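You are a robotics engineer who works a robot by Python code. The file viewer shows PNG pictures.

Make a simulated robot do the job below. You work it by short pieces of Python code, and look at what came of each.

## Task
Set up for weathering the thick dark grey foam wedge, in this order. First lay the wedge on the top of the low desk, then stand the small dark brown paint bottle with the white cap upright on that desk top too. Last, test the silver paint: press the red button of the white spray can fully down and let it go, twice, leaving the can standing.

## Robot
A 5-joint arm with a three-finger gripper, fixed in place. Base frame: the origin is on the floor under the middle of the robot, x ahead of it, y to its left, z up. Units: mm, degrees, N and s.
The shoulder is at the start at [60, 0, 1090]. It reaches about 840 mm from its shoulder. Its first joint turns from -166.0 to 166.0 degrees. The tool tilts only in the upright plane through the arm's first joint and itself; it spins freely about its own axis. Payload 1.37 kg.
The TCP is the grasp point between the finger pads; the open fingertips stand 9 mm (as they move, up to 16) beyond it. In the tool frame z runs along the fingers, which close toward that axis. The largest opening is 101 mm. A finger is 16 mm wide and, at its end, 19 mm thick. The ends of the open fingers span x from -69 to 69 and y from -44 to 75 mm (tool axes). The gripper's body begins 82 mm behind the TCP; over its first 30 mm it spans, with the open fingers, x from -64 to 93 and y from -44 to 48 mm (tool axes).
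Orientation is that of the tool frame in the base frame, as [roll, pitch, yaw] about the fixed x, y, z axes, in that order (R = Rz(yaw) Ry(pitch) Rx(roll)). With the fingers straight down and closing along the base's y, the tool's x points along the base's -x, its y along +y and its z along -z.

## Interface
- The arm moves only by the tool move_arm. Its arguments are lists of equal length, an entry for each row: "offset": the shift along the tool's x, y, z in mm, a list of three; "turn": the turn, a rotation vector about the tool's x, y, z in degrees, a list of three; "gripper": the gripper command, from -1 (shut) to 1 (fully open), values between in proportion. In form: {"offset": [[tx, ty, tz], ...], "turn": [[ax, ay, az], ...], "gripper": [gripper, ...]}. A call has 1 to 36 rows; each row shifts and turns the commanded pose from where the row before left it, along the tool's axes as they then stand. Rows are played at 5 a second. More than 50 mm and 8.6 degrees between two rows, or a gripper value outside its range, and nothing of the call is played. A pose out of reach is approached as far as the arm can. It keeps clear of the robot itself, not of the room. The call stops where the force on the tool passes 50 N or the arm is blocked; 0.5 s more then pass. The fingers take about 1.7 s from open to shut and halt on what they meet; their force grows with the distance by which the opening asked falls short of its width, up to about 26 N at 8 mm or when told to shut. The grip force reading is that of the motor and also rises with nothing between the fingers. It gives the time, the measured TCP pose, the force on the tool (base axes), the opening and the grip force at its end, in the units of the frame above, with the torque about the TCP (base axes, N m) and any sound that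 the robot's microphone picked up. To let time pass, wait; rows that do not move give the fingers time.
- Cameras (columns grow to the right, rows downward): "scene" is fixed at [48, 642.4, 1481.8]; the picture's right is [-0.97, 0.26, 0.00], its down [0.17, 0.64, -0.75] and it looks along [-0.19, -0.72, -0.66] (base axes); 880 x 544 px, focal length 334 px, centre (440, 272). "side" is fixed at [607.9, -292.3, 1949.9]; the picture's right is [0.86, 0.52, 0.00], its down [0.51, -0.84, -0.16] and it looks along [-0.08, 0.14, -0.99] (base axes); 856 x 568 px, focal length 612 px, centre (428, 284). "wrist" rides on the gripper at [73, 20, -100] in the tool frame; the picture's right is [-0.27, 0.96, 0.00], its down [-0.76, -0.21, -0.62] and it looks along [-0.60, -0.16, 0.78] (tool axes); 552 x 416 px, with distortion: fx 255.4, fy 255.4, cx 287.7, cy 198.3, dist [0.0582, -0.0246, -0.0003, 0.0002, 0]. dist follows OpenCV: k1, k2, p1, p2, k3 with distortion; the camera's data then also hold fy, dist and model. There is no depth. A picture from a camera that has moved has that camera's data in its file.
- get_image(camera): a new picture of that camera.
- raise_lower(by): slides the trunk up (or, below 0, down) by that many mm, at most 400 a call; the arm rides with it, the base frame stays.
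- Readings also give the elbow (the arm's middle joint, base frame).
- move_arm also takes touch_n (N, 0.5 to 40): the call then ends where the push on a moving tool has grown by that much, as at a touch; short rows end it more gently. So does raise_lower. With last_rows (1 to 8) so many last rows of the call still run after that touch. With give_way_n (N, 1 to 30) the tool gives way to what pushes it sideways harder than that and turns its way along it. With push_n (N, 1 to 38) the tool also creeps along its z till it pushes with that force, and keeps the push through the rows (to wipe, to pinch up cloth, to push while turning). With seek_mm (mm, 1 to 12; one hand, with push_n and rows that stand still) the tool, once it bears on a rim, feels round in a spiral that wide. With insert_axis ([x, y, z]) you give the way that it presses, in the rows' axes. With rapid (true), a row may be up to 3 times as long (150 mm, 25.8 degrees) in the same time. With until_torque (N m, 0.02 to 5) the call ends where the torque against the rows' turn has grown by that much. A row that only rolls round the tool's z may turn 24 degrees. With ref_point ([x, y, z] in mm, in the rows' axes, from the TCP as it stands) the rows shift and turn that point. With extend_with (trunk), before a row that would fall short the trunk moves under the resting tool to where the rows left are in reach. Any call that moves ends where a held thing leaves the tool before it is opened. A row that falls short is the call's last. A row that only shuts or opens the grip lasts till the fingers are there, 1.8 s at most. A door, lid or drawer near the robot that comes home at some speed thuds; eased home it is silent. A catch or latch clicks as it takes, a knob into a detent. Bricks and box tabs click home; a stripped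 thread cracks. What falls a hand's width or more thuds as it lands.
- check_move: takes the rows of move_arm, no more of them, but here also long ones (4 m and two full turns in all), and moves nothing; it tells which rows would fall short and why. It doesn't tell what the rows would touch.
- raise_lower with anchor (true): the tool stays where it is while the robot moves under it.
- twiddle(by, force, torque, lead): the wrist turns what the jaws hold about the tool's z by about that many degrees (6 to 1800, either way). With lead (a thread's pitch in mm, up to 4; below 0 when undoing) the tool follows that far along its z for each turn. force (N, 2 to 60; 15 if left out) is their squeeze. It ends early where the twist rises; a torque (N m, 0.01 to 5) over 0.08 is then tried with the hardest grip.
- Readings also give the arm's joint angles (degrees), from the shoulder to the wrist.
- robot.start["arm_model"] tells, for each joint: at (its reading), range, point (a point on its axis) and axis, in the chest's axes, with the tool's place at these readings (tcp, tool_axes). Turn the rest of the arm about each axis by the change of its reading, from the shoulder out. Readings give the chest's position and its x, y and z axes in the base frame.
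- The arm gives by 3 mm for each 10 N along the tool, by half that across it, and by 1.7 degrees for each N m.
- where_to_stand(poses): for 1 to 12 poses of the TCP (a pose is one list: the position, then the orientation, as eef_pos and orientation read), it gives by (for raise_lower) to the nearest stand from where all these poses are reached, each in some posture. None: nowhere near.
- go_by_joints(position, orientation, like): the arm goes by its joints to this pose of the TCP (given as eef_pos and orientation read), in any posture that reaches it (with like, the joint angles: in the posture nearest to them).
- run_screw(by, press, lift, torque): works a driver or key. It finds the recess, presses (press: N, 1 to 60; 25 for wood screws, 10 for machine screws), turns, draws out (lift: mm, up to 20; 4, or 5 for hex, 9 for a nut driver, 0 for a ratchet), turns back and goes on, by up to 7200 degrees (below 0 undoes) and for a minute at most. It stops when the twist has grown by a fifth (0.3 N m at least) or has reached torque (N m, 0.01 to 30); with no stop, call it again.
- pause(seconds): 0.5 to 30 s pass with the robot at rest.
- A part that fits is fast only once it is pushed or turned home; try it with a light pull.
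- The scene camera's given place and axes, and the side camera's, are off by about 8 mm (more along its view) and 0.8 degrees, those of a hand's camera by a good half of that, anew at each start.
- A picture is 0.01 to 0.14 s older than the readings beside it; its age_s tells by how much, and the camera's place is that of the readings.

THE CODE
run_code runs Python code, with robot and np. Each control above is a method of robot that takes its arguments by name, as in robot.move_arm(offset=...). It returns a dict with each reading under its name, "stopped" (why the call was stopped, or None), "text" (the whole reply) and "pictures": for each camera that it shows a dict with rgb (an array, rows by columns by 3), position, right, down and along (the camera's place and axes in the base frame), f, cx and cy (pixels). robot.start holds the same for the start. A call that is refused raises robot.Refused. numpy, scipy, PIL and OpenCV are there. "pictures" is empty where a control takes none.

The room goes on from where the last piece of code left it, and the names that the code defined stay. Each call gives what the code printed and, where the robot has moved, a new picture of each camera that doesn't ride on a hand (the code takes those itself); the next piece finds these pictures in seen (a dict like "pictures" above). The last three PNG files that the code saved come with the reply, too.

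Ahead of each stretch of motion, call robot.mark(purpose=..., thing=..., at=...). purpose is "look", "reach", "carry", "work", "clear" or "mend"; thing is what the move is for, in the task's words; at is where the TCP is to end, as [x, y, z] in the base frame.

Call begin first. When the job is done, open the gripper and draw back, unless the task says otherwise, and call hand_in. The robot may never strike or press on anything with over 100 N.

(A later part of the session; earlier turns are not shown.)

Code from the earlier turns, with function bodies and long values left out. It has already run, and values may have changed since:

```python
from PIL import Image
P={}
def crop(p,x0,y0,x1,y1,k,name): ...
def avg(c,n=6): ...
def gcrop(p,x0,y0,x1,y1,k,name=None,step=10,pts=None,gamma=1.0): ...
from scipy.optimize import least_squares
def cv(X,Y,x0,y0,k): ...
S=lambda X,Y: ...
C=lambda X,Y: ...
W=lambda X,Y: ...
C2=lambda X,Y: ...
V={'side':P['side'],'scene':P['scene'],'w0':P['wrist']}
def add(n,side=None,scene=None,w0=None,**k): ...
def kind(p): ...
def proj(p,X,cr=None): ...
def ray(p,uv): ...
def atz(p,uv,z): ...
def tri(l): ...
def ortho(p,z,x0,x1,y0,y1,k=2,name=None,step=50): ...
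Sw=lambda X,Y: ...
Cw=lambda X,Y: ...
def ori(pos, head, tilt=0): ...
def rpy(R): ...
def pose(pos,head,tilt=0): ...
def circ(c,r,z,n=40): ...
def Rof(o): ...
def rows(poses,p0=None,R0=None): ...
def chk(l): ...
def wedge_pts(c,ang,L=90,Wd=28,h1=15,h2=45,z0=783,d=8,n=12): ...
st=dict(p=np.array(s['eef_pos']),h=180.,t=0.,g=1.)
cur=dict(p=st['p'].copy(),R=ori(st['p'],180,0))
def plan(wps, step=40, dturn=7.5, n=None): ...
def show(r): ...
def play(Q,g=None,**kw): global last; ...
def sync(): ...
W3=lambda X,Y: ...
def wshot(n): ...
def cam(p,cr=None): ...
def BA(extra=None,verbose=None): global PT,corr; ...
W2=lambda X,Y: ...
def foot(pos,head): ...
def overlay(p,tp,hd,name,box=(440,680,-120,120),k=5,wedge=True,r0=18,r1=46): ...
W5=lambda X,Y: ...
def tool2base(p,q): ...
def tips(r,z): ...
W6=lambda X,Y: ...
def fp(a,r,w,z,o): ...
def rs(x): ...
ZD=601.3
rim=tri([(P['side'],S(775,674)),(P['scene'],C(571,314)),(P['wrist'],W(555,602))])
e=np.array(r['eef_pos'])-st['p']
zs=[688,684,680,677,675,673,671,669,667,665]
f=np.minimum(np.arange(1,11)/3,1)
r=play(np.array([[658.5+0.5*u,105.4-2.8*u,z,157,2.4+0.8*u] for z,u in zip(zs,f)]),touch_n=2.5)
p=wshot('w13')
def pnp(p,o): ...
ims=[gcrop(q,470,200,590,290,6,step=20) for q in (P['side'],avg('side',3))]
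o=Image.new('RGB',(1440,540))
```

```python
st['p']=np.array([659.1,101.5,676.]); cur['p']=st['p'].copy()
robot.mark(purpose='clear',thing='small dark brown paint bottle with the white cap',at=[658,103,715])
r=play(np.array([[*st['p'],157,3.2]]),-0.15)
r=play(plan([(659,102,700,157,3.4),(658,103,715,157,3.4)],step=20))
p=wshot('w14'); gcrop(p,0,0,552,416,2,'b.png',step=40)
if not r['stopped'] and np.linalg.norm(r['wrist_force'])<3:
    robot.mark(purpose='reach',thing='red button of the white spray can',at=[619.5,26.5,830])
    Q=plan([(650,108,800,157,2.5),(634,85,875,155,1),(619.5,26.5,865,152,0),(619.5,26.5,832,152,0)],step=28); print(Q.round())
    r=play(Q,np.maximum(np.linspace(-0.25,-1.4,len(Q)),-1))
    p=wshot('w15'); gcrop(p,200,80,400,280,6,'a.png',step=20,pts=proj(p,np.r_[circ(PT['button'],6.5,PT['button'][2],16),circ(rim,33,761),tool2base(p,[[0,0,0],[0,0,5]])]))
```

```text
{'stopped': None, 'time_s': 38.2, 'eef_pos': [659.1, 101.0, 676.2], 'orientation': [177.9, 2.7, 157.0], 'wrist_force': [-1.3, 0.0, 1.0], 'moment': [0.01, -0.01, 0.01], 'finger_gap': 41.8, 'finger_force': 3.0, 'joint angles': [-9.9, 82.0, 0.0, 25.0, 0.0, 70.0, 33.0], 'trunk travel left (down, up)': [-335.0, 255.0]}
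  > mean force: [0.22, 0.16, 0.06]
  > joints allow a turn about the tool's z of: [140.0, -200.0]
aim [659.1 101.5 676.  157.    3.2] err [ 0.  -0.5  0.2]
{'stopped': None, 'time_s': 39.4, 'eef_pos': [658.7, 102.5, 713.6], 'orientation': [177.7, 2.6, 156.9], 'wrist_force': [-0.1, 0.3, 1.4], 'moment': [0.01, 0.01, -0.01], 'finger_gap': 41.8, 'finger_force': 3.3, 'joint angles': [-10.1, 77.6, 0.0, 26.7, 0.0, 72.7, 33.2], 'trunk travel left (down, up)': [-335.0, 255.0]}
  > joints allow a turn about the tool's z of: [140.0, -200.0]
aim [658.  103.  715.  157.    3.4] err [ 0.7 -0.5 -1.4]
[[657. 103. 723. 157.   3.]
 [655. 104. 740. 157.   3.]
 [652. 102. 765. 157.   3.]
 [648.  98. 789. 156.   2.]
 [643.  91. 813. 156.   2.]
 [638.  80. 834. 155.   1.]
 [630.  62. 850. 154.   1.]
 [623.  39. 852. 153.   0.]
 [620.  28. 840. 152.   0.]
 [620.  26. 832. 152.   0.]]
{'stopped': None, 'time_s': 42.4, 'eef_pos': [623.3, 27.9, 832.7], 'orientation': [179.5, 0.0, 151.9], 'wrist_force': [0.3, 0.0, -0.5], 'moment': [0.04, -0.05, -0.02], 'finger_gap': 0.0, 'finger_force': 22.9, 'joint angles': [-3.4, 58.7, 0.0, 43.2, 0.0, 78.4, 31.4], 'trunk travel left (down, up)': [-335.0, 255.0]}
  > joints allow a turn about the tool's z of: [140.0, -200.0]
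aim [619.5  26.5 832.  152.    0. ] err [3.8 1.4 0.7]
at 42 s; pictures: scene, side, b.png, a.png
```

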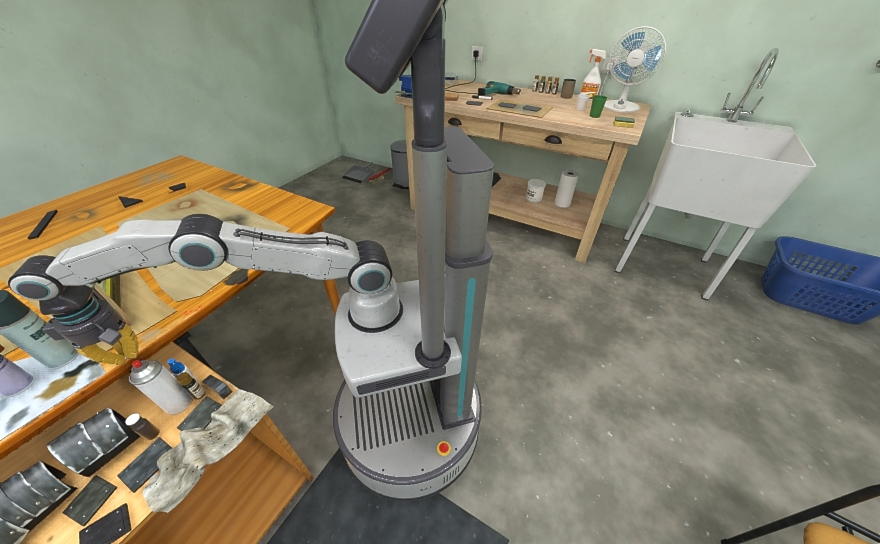

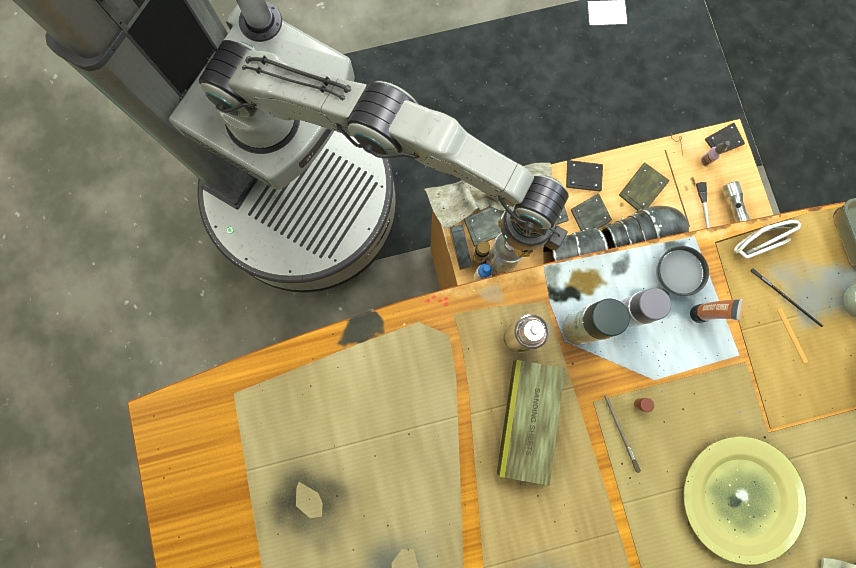

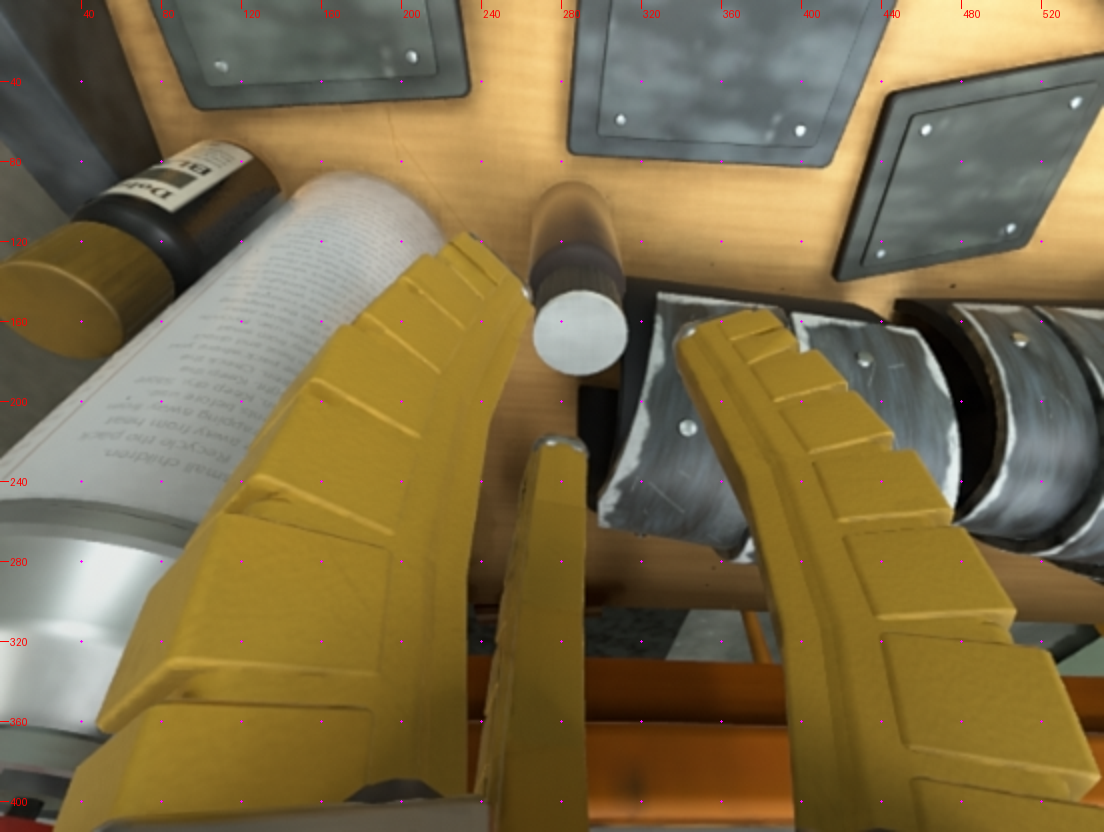

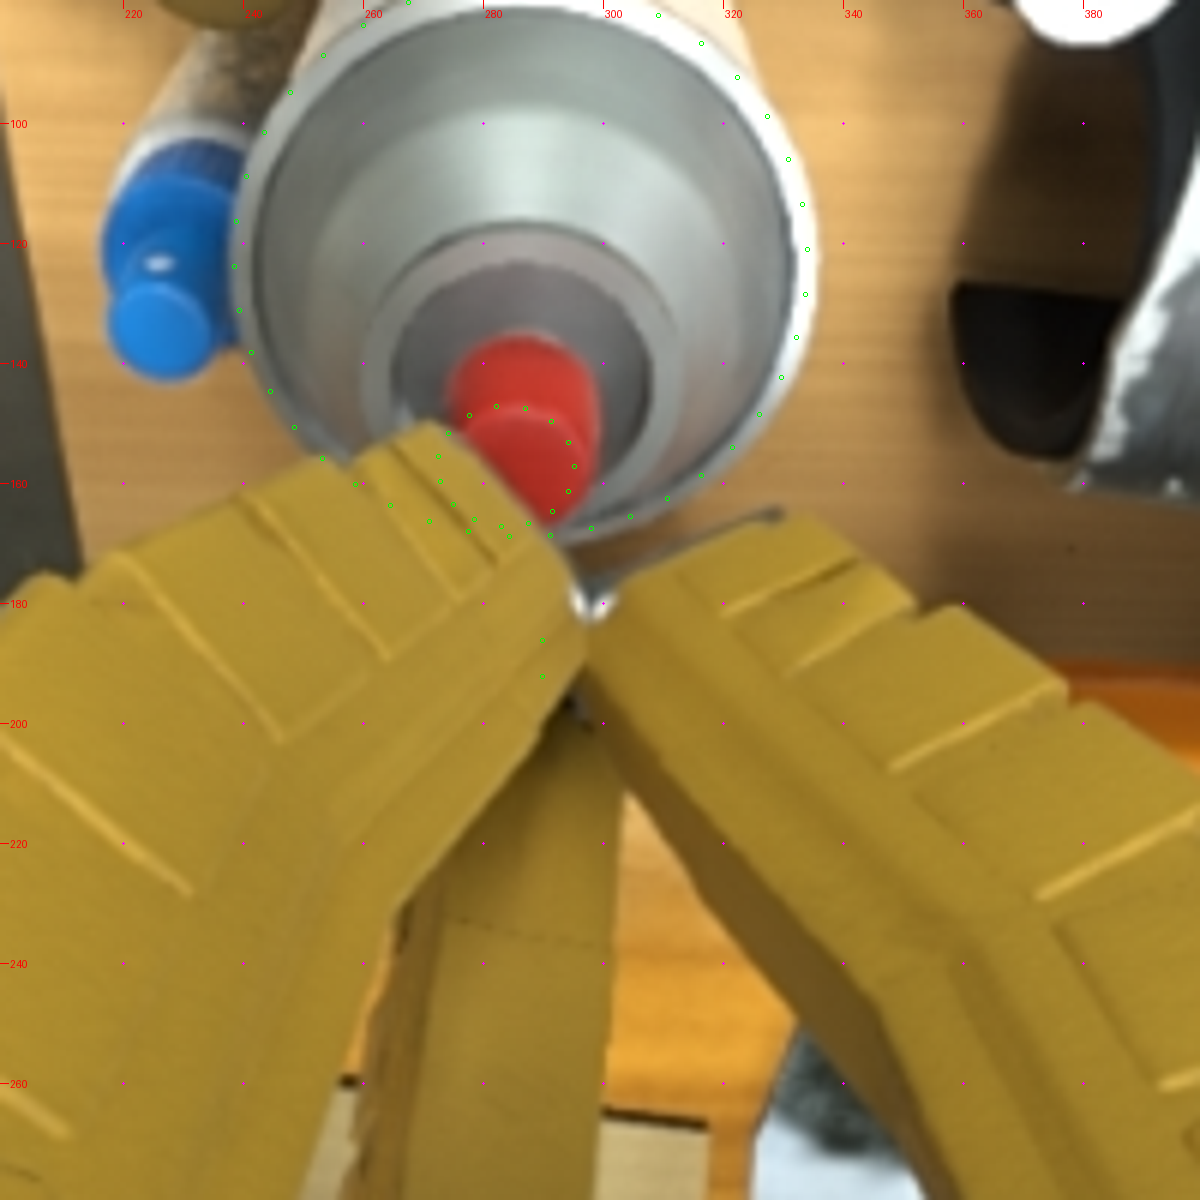

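```python
p=V['w15']; W7=lambda X,Y:np.array(cv(X,Y,200,80,6))
def fitc(p,uvs,z):
    X=np.array([atz(p,u,z)[:2] for u in uvs]); so=least_squares(lambda c:np.linalg.norm(X-c[:2],axis=1)-c[2],[*X.mean(0),10]); return so.x,np.abs(so.fun).max()
print('rim',fitc(p,[W7(230,260),W7(820,260),W7(290,90),W7(760,85),W7(600,535),W7(760,440),W7(290,435)],762))
print('cup',fitc(p,[W7(360,385),W7(684,380),W7(520,232),W7(630,485),W7(410,275),W7(635,278)],786))
print('btn',atz(p,W7(522,470),802.3), 'tcp',p['tcp'])
def rs(x):
    r,z,r2,z2=x[:4]; o=x[4:]
    return np.r_[fp(90,r,-8,z,o)-W7(590,590),fp(90,r2,-8,z2,o)-W7(790,503),fp(330,r,8,z,o)-W7(590,590),fp(330,r2,8,z2,o)-W7(430,415),o*0.5,(np.hypot(r2-r,z2-z)-19)]
so=least_squares(rs,[5,3,23,6,0,0]); print(so.x,so.fun)
gcrop(avg('scene',4),70,300,190,400,10,'a.png'); gcrop(p,0,0,552,416,2,'b.png',step=40)
```

```text
rim (array([620.59,  27.67,  33.83]), np.float64(0.39160367754414693))
cup (array([620.27,  27.67,  16.46]), np.float64(0.31752360783321265))
btn [620.68  27.66 802.3 ] tcp [623.3  27.9 832.7]
[ 4.56  0.64 21.42  6.79 -1.33  0.76] [-0.6   0.14  0.56 -0.37 -0.39  0.19  0.3  -0.07 -0.67  0.38 -1.05]
at 42 s; pictures: a.png, b.png
```

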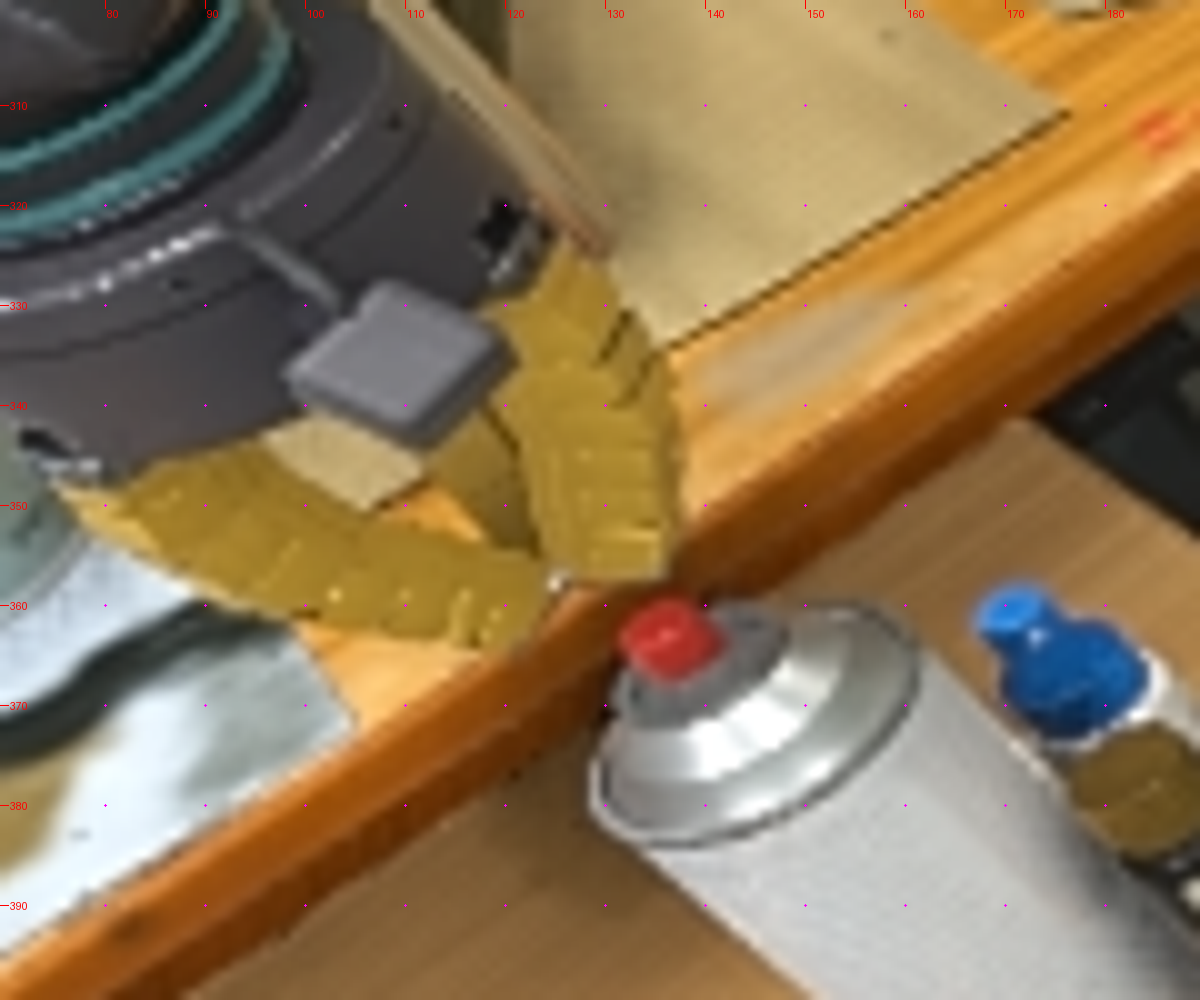

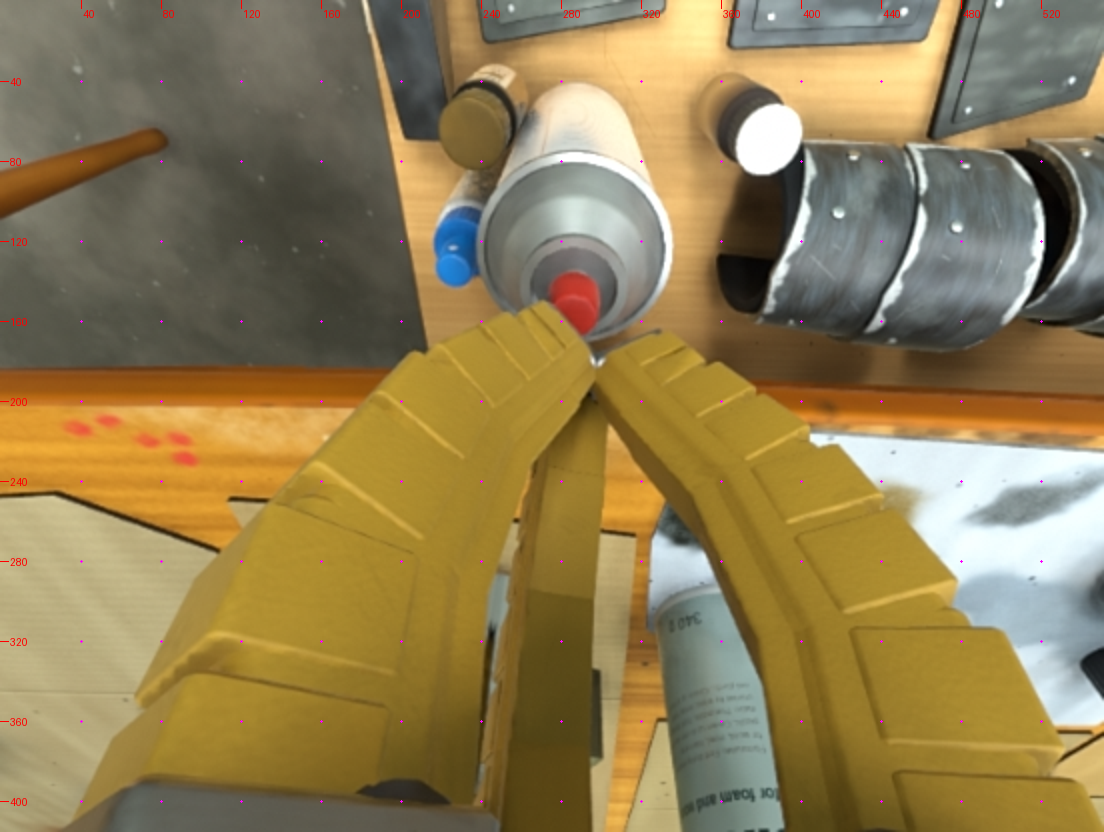

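```python
robot.mark(purpose='reach',thing='red button of the white spray can',at=[619.6,27.6,808])
st['p']=np.array([622.8,27.7,832.5]); cur['p']=st['p'].copy()
r=play(np.array([[621,27.6,826,152,0],[619.6,27.6,816,152,0],[619.6,27.6,810,152,0],[619.6,27.6,808,152,0]]),-1)
p=wshot('w16'); gcrop(p,200,80,400,280,6,'a.png',step=20,pts=proj(p,np.r_[circ((620.5,27.7),6.5,802.3,16),circ((620.5,27.7),33.8,762),circ((620.5,27.7),16.5,786)]))
```

```text
{'stopped': None, 'time_s': 43.4, 'eef_pos': [620.3, 28.8, 810.7], 'orientation': [179.6, 0.1, 151.8], 'wrist_force': [0.7, 0.1, 4.8], 'moment': [0.02, 0.07, -0.01], 'finger_gap': 0.0, 'finger_force': 23.5, 'joint angles': [-3.5, 58.5, 0.0, 48.4, 0.0, 73.1, 31.5], 'trunk travel left (down, up)': [-335.0, 255.0]}
  > joints allow a turn about the tool's z of: [140.0, -200.0]
aim [619.6  27.6 808.  152.    0. ] err [0.7 1.2 2.7]
at 43 s; pictures: scene, side, a.png
```

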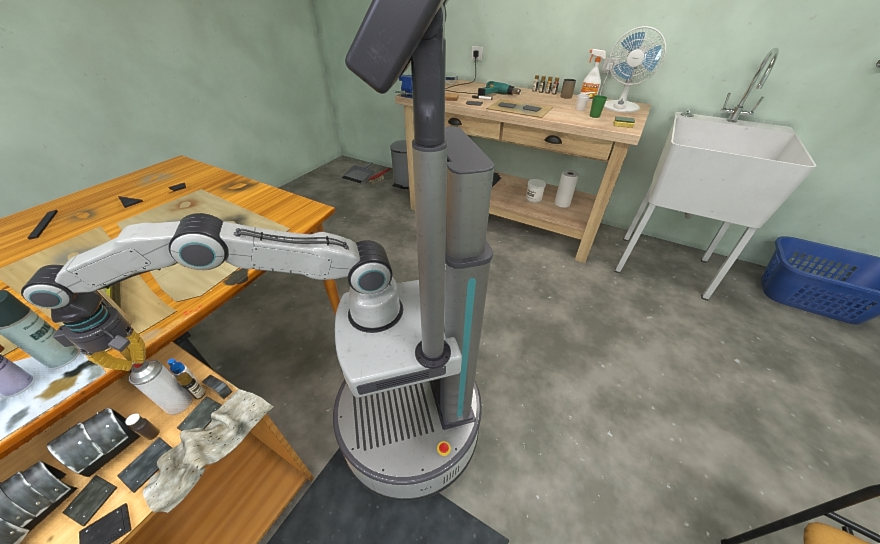

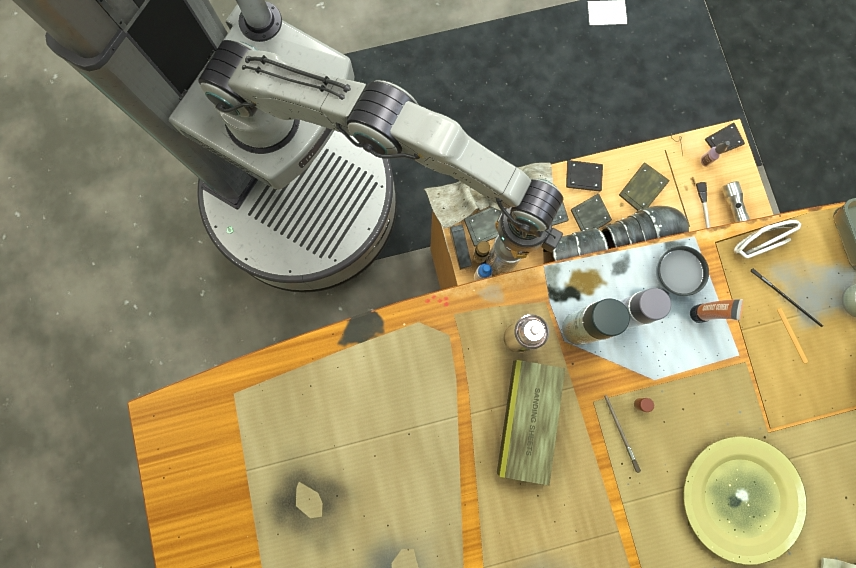

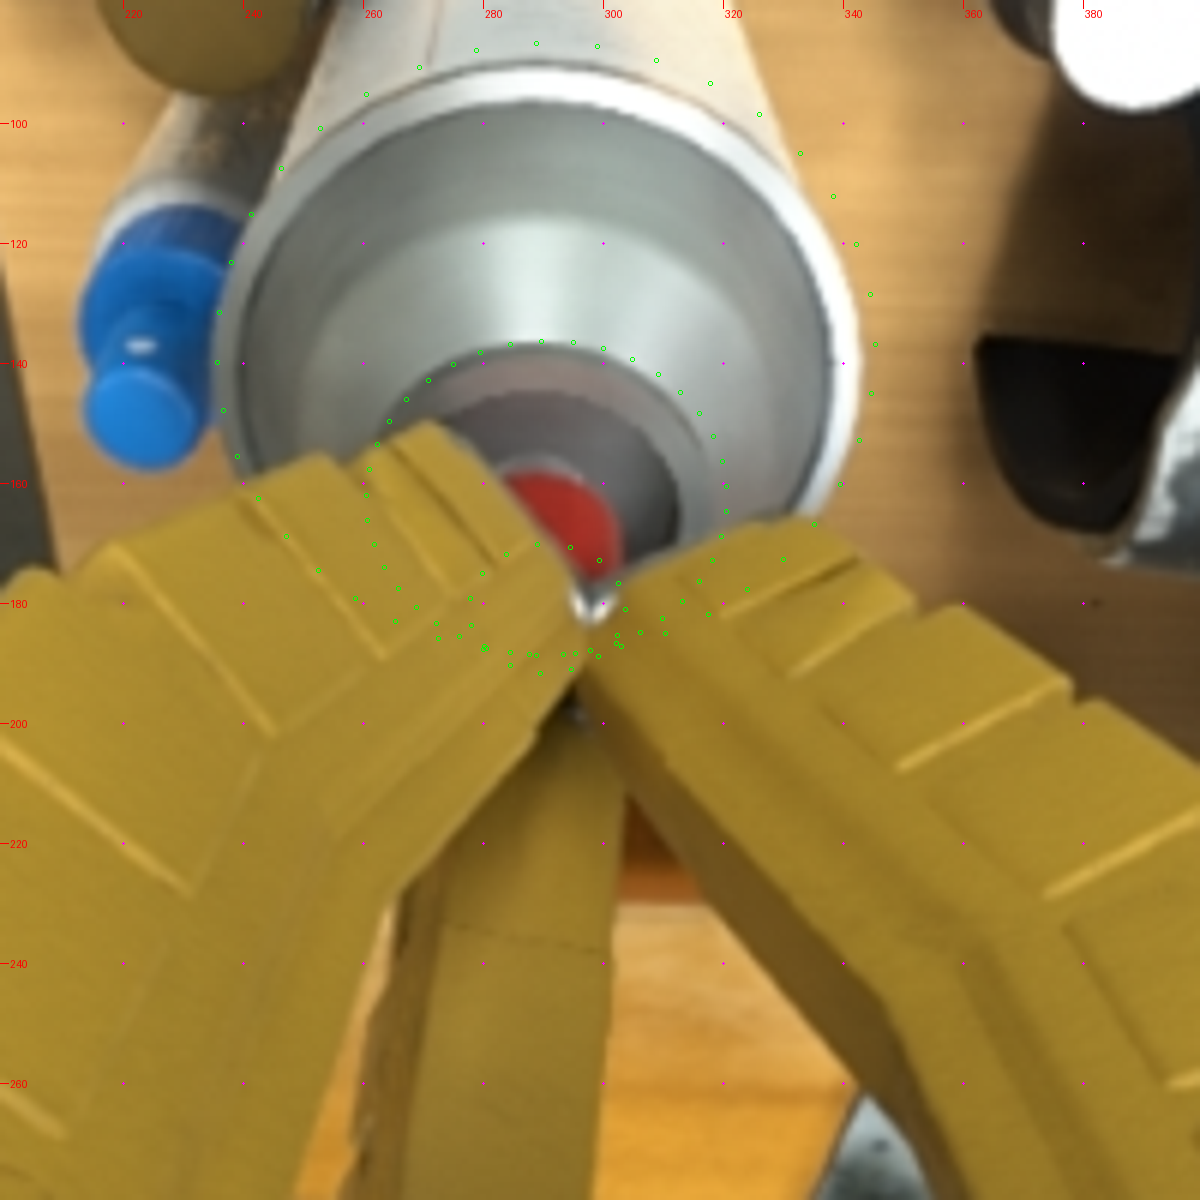

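```python
robot.mark(purpose='work',thing='red button of the white spray can',at=[619.6,27.6,802])
def press(zs,still=2): return play(np.array([[619.6,27.6,z,152,0] for z in list(zs)+[zs[-1]]*still]),-1)
r=press([806.5,805])
p=wshot('w17')
def strip(keys,name):
    ims=[gcrop(V[k],250,120,330,210,6,step=20) for k in keys]
    o=Image.new('RGB',(480*len(ims),540)); [o.paste(im,(480*i,0)) for i,im in enumerate(ims)]; o.save(name)
strip(['w16','w17'],'a.png'); gcrop(avg('scene',4),100,335,180,400,12,'b.png')
```

```text
{'stopped': None, 'time_s': 44.3, 'eef_pos': [620.1, 28.4, 807.8], 'orientation': [179.5, 0.2, 151.8], 'wrist_force': [-0.7, 1.8, 7.4], 'moment': [-0.03, 0.07, -0.01], 'finger_gap': 0.0, 'finger_force': 24.8, 'joint angles': [-3.4, 58.7, 0.0, 48.6, 0.0, 72.8, 31.5], 'trunk travel left (down, up)': [-335.0, 255.0]}
  > mean force: [-0.51, 1.17, 8.78]
  > joints allow a turn about the tool's z of: [140.0, -200.0]
  > heard: click
aim [619.6  27.6 805.  152.    0. ] err [0.5 0.8 2.8]
at 44 s; pictures: scene, side, a.png, b.png
```

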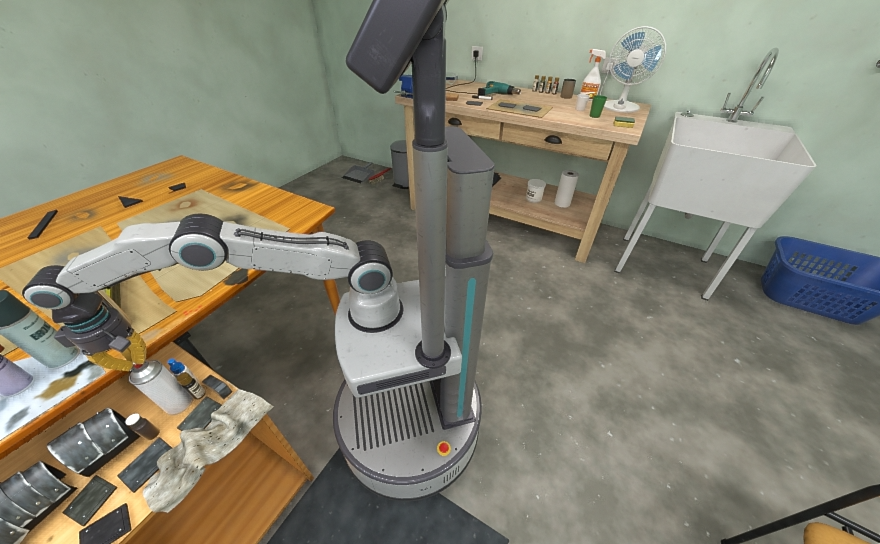

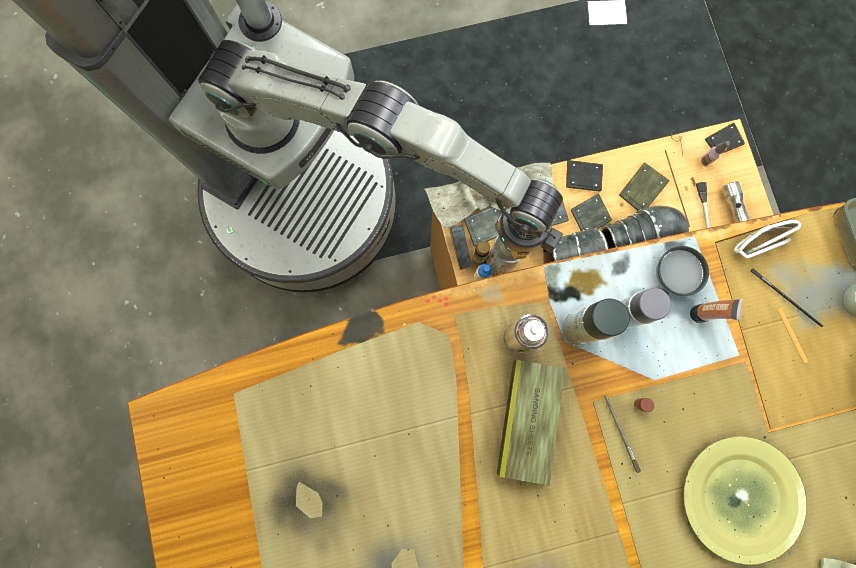

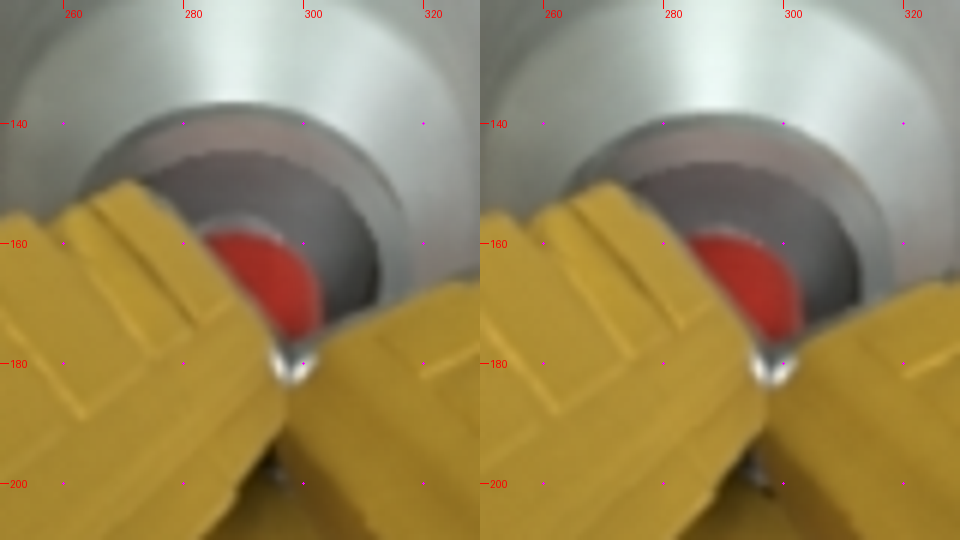

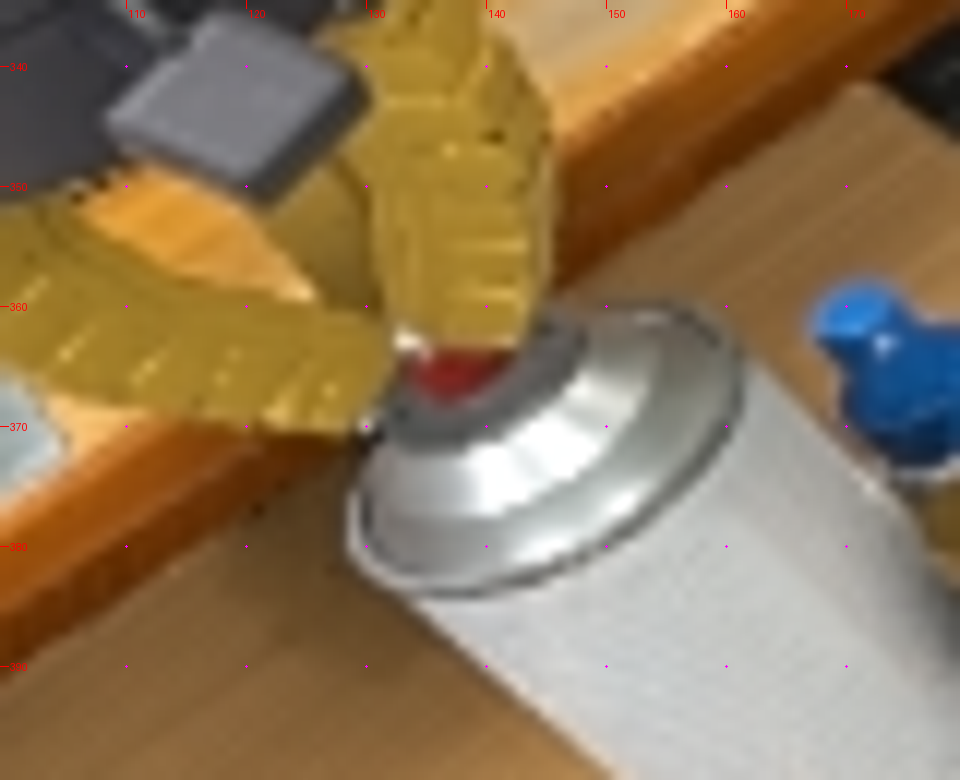

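```python
r=press([803.5,802])
p=wshot('w18'); strip(['w16','w17','w18'],'a.png'); gcrop(avg('scene',4),100,335,180,400,12,'b.png')
```

```text
{'stopped': None, 'time_s': 45.2, 'eef_pos': [620.0, 28.7, 805.7], 'orientation': [179.5, 0.2, 151.8], 'wrist_force': [-0.3, 0.9, 10.7], 'moment': [-0.01, 0.12, -0.03], 'finger_gap': 0.0, 'finger_force': 25.8, 'joint angles': [-3.4, 58.7, 0.0, 48.7, 0.0, 72.6, 31.5], 'trunk travel left (down, up)': [-335.0, 255.0]}
  > mean force: [-0.73, 1.11, 11.33]
  > joints allow a turn about the tool's z of: [140.0, -200.0]
aim [619.6  27.6 802.  152.    0. ] err [0.4 1.1 3.7]
at 45 s; pictures: scene, side, a.png, b.png
```

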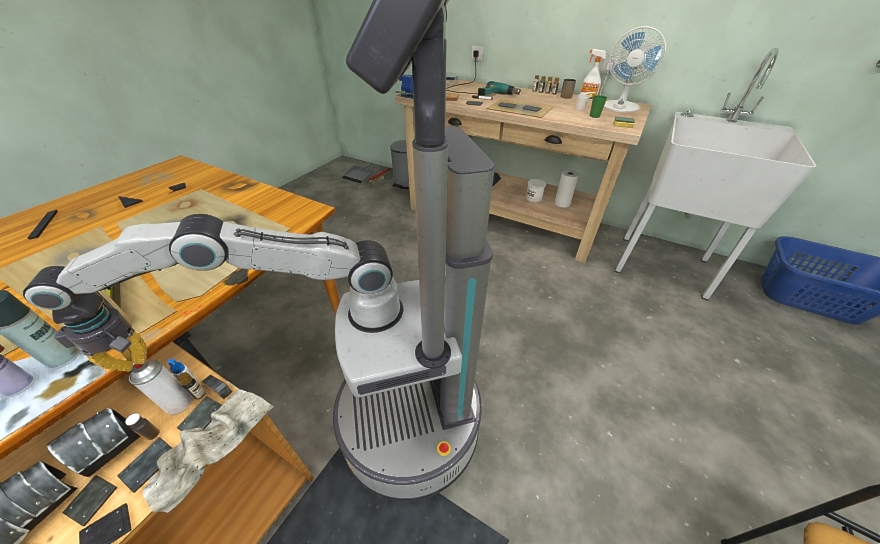

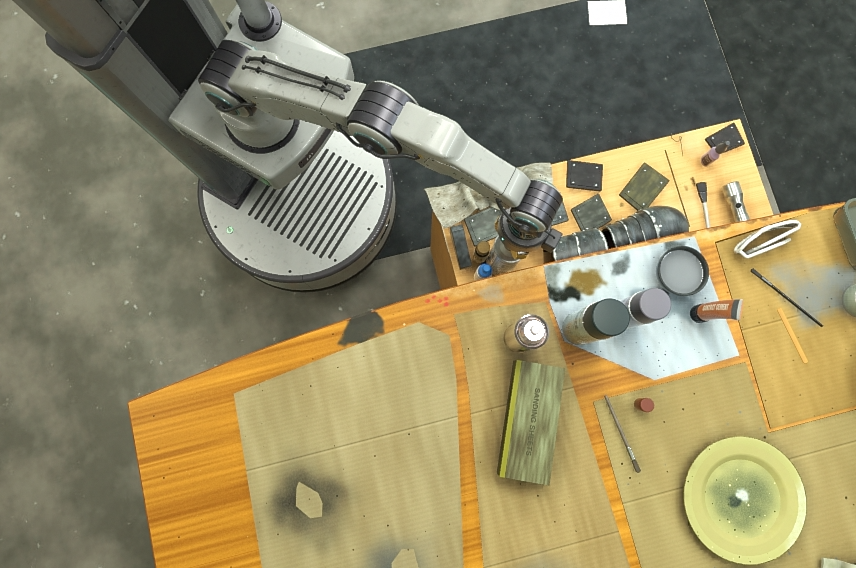

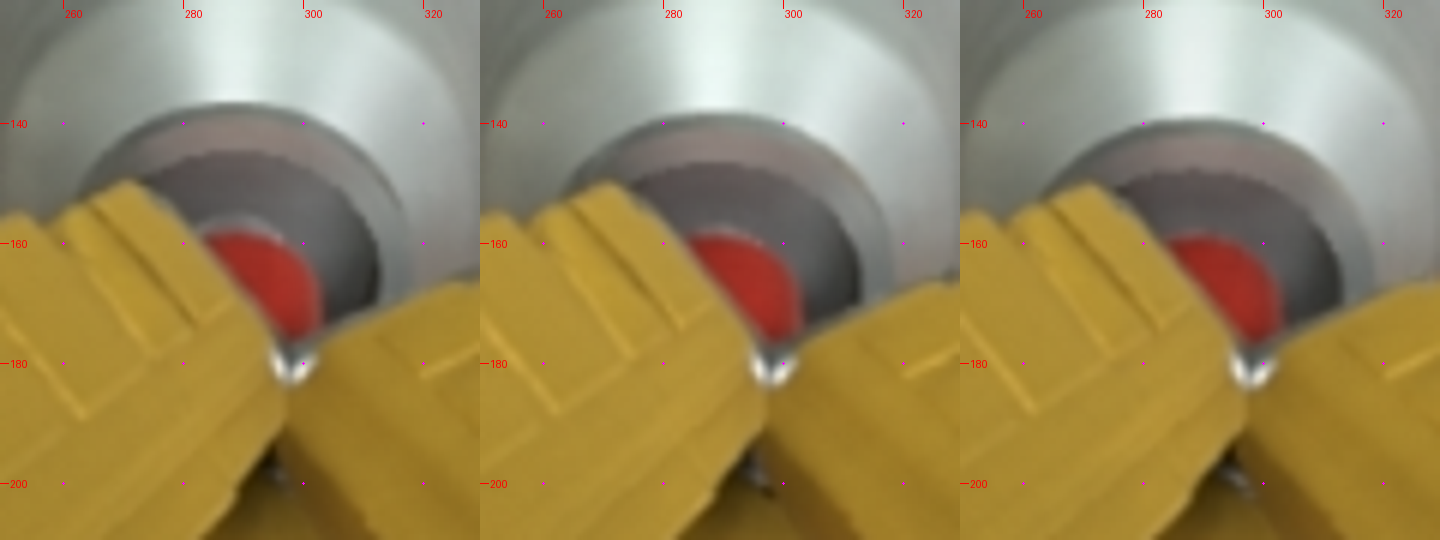

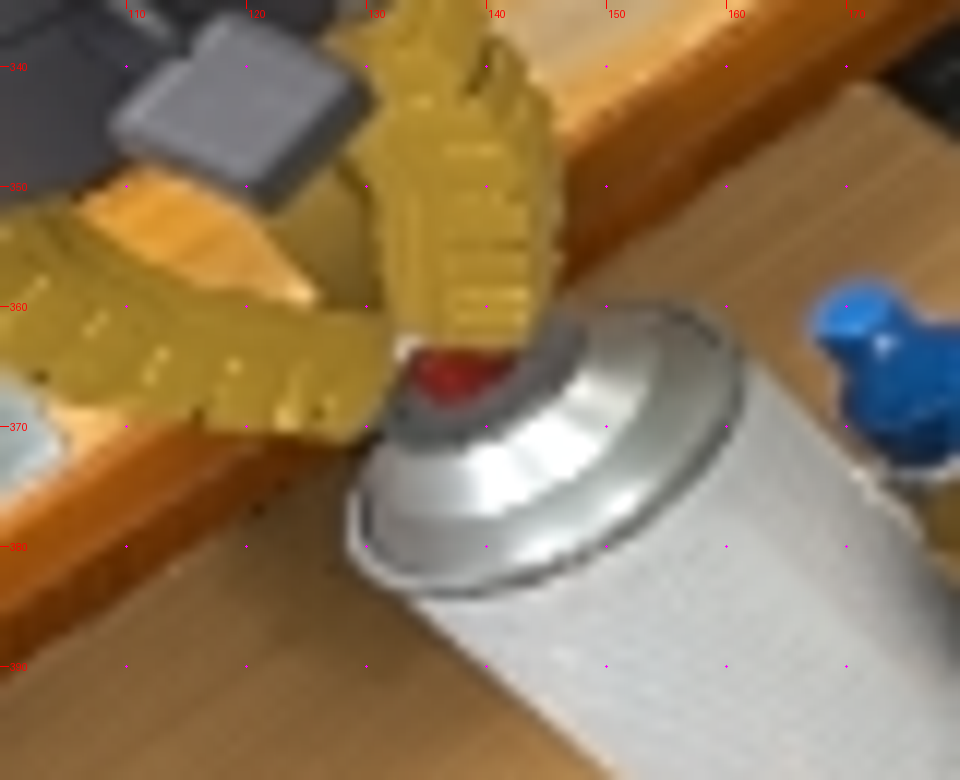

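```python
robot.mark(purpose='work',thing='red button of the white spray can',at=[619.6,27.6,798])
r=press([800,798])
p=wshot('w19'); strip(['w17','w18','w19'],'a.png'); gcrop(avg('scene',4),100,335,180,400,12,'b.png')
def edges(p):
    a=p['rgb'].astype(float)[:,287:293].mean(1); red=a[:,0]-a[:,1]; i=150+np.argmax(red[150:175]>55); rb=i-1+(55-red[i-1])/(red[i]-red[i-1])
    g=-np.diff(a[:,1]); j=128+np.argmax(g[128:146]); w=np.clip(g[j-2:j+3],0,None); cup=(w*np.arange(j-2,j+3)).sum()/w.sum()+.5
    return round(rb,2),round(cup,2),round(rb-cup,2)
for k in ('w16','w17','w18','w19'): print(k,edges(V[k]))
```

```text
{'stopped': None, 'time_s': 46.1, 'eef_pos': [620.6, 27.3, 806.4], 'orientation': [179.4, 0.3, 152.0], 'wrist_force': [-1.5, 0.5, 16.6], 'moment': [-0.03, 0.13, -0.01], 'finger_gap': 0.0, 'finger_force': 26.7, 'joint angles': [-3.4, 58.8, 0.0, 48.8, 0.0, 72.4, 31.5], 'trunk travel left (down, up)': [-335.0, 255.0]}
  > mean force: [-1.74, 1.13, 16.19]
  > joints allow a turn about the tool's z of: [140.0, -200.0]
aim [619.6  27.6 798.  152.    0. ] err [ 1.  -0.3  8.4]
w16 (np.float64(158.53), np.float64(136.65), np.float64(21.88))
w17 (np.float64(159.02), np.float64(138.17), np.float64(20.85))
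w18 (np.float64(159.22), np.float64(139.25), np.float64(19.96))
w19 (np.float64(159.64), np.float64(140.21), np.float64(19.43))
at 46 s; pictures: scene, side, a.png, b.png
```

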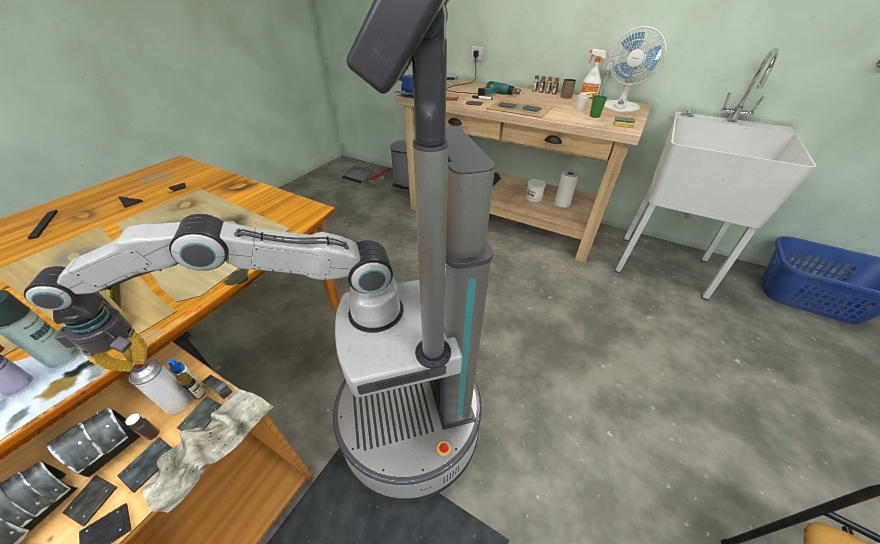

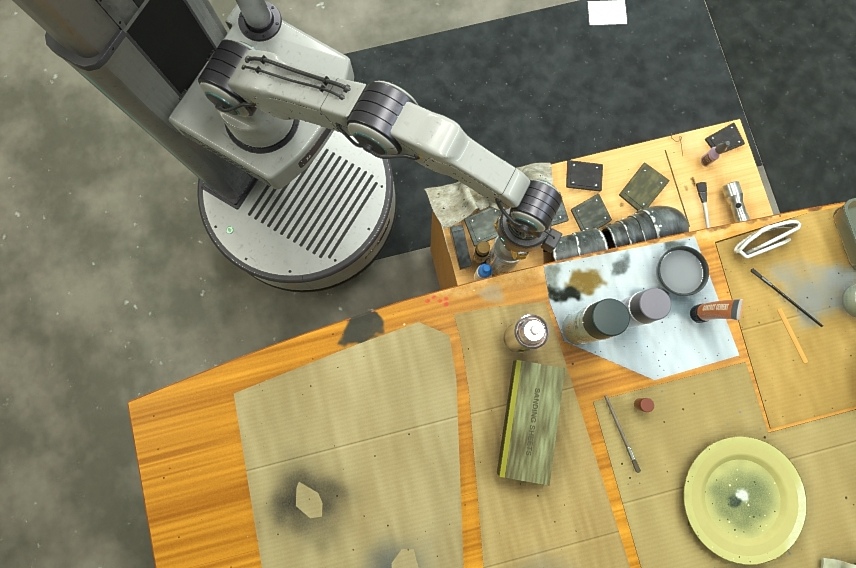

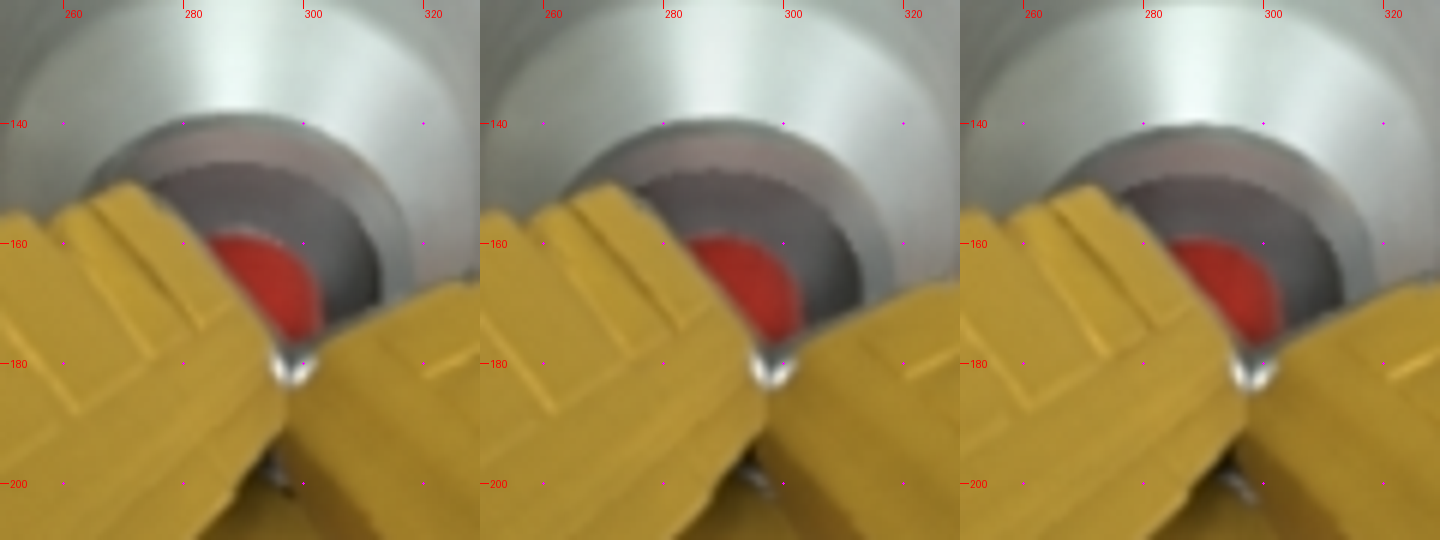

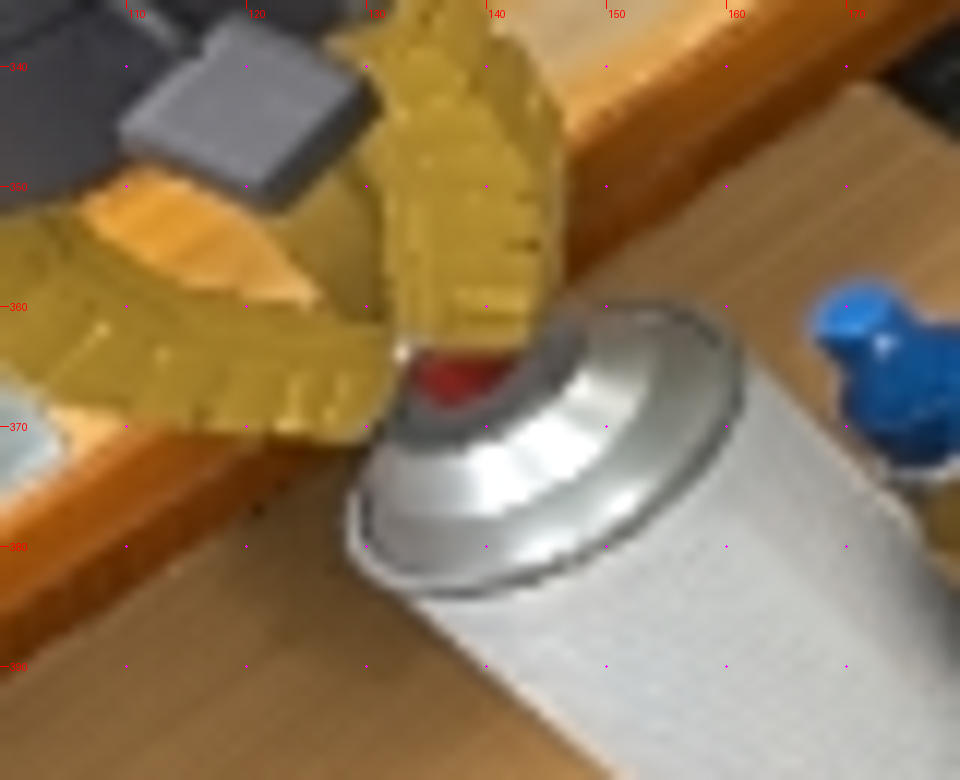

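```python
robot.mark(purpose='work',thing='red button of the white spray can',at=[620,27.6,805])
r=press([796.5,795],1)
p=wshot('w20'); strip(['w18','w19','w20'],'a.png')
for k in ('w18','w19','w20'): print(k,edges(V[k]))
```

```text
{'stopped': None, 'time_s': 46.8, 'eef_pos': [620.7, 27.3, 806.0], 'orientation': [179.4, 0.3, 152.0], 'wrist_force': [-1.8, 1.0, 20.9], 'moment': [-0.03, 0.15, -0.02], 'finger_gap': 0.0, 'finger_force': 25.7, 'joint angles': [-3.4, 58.9, 0.0, 48.8, 0.0, 72.2, 31.5], 'trunk travel left (down, up)': [-335.0, 255.0]}
  > joints allow a turn about the tool's z of: [140.0, -200.0]
aim [619.6  27.6 795.  152.    0. ] err [ 1.1 -0.3 11. ]
w18 (np.float64(159.22), np.float64(139.25), np.float64(19.96))
w19 (np.float64(159.64), np.float64(140.21), np.float64(19.43))
w20 (np.float64(160.33), np.float64(140.65), np.float64(19.68))
at 47 s; pictures: scene, side, a.png
```

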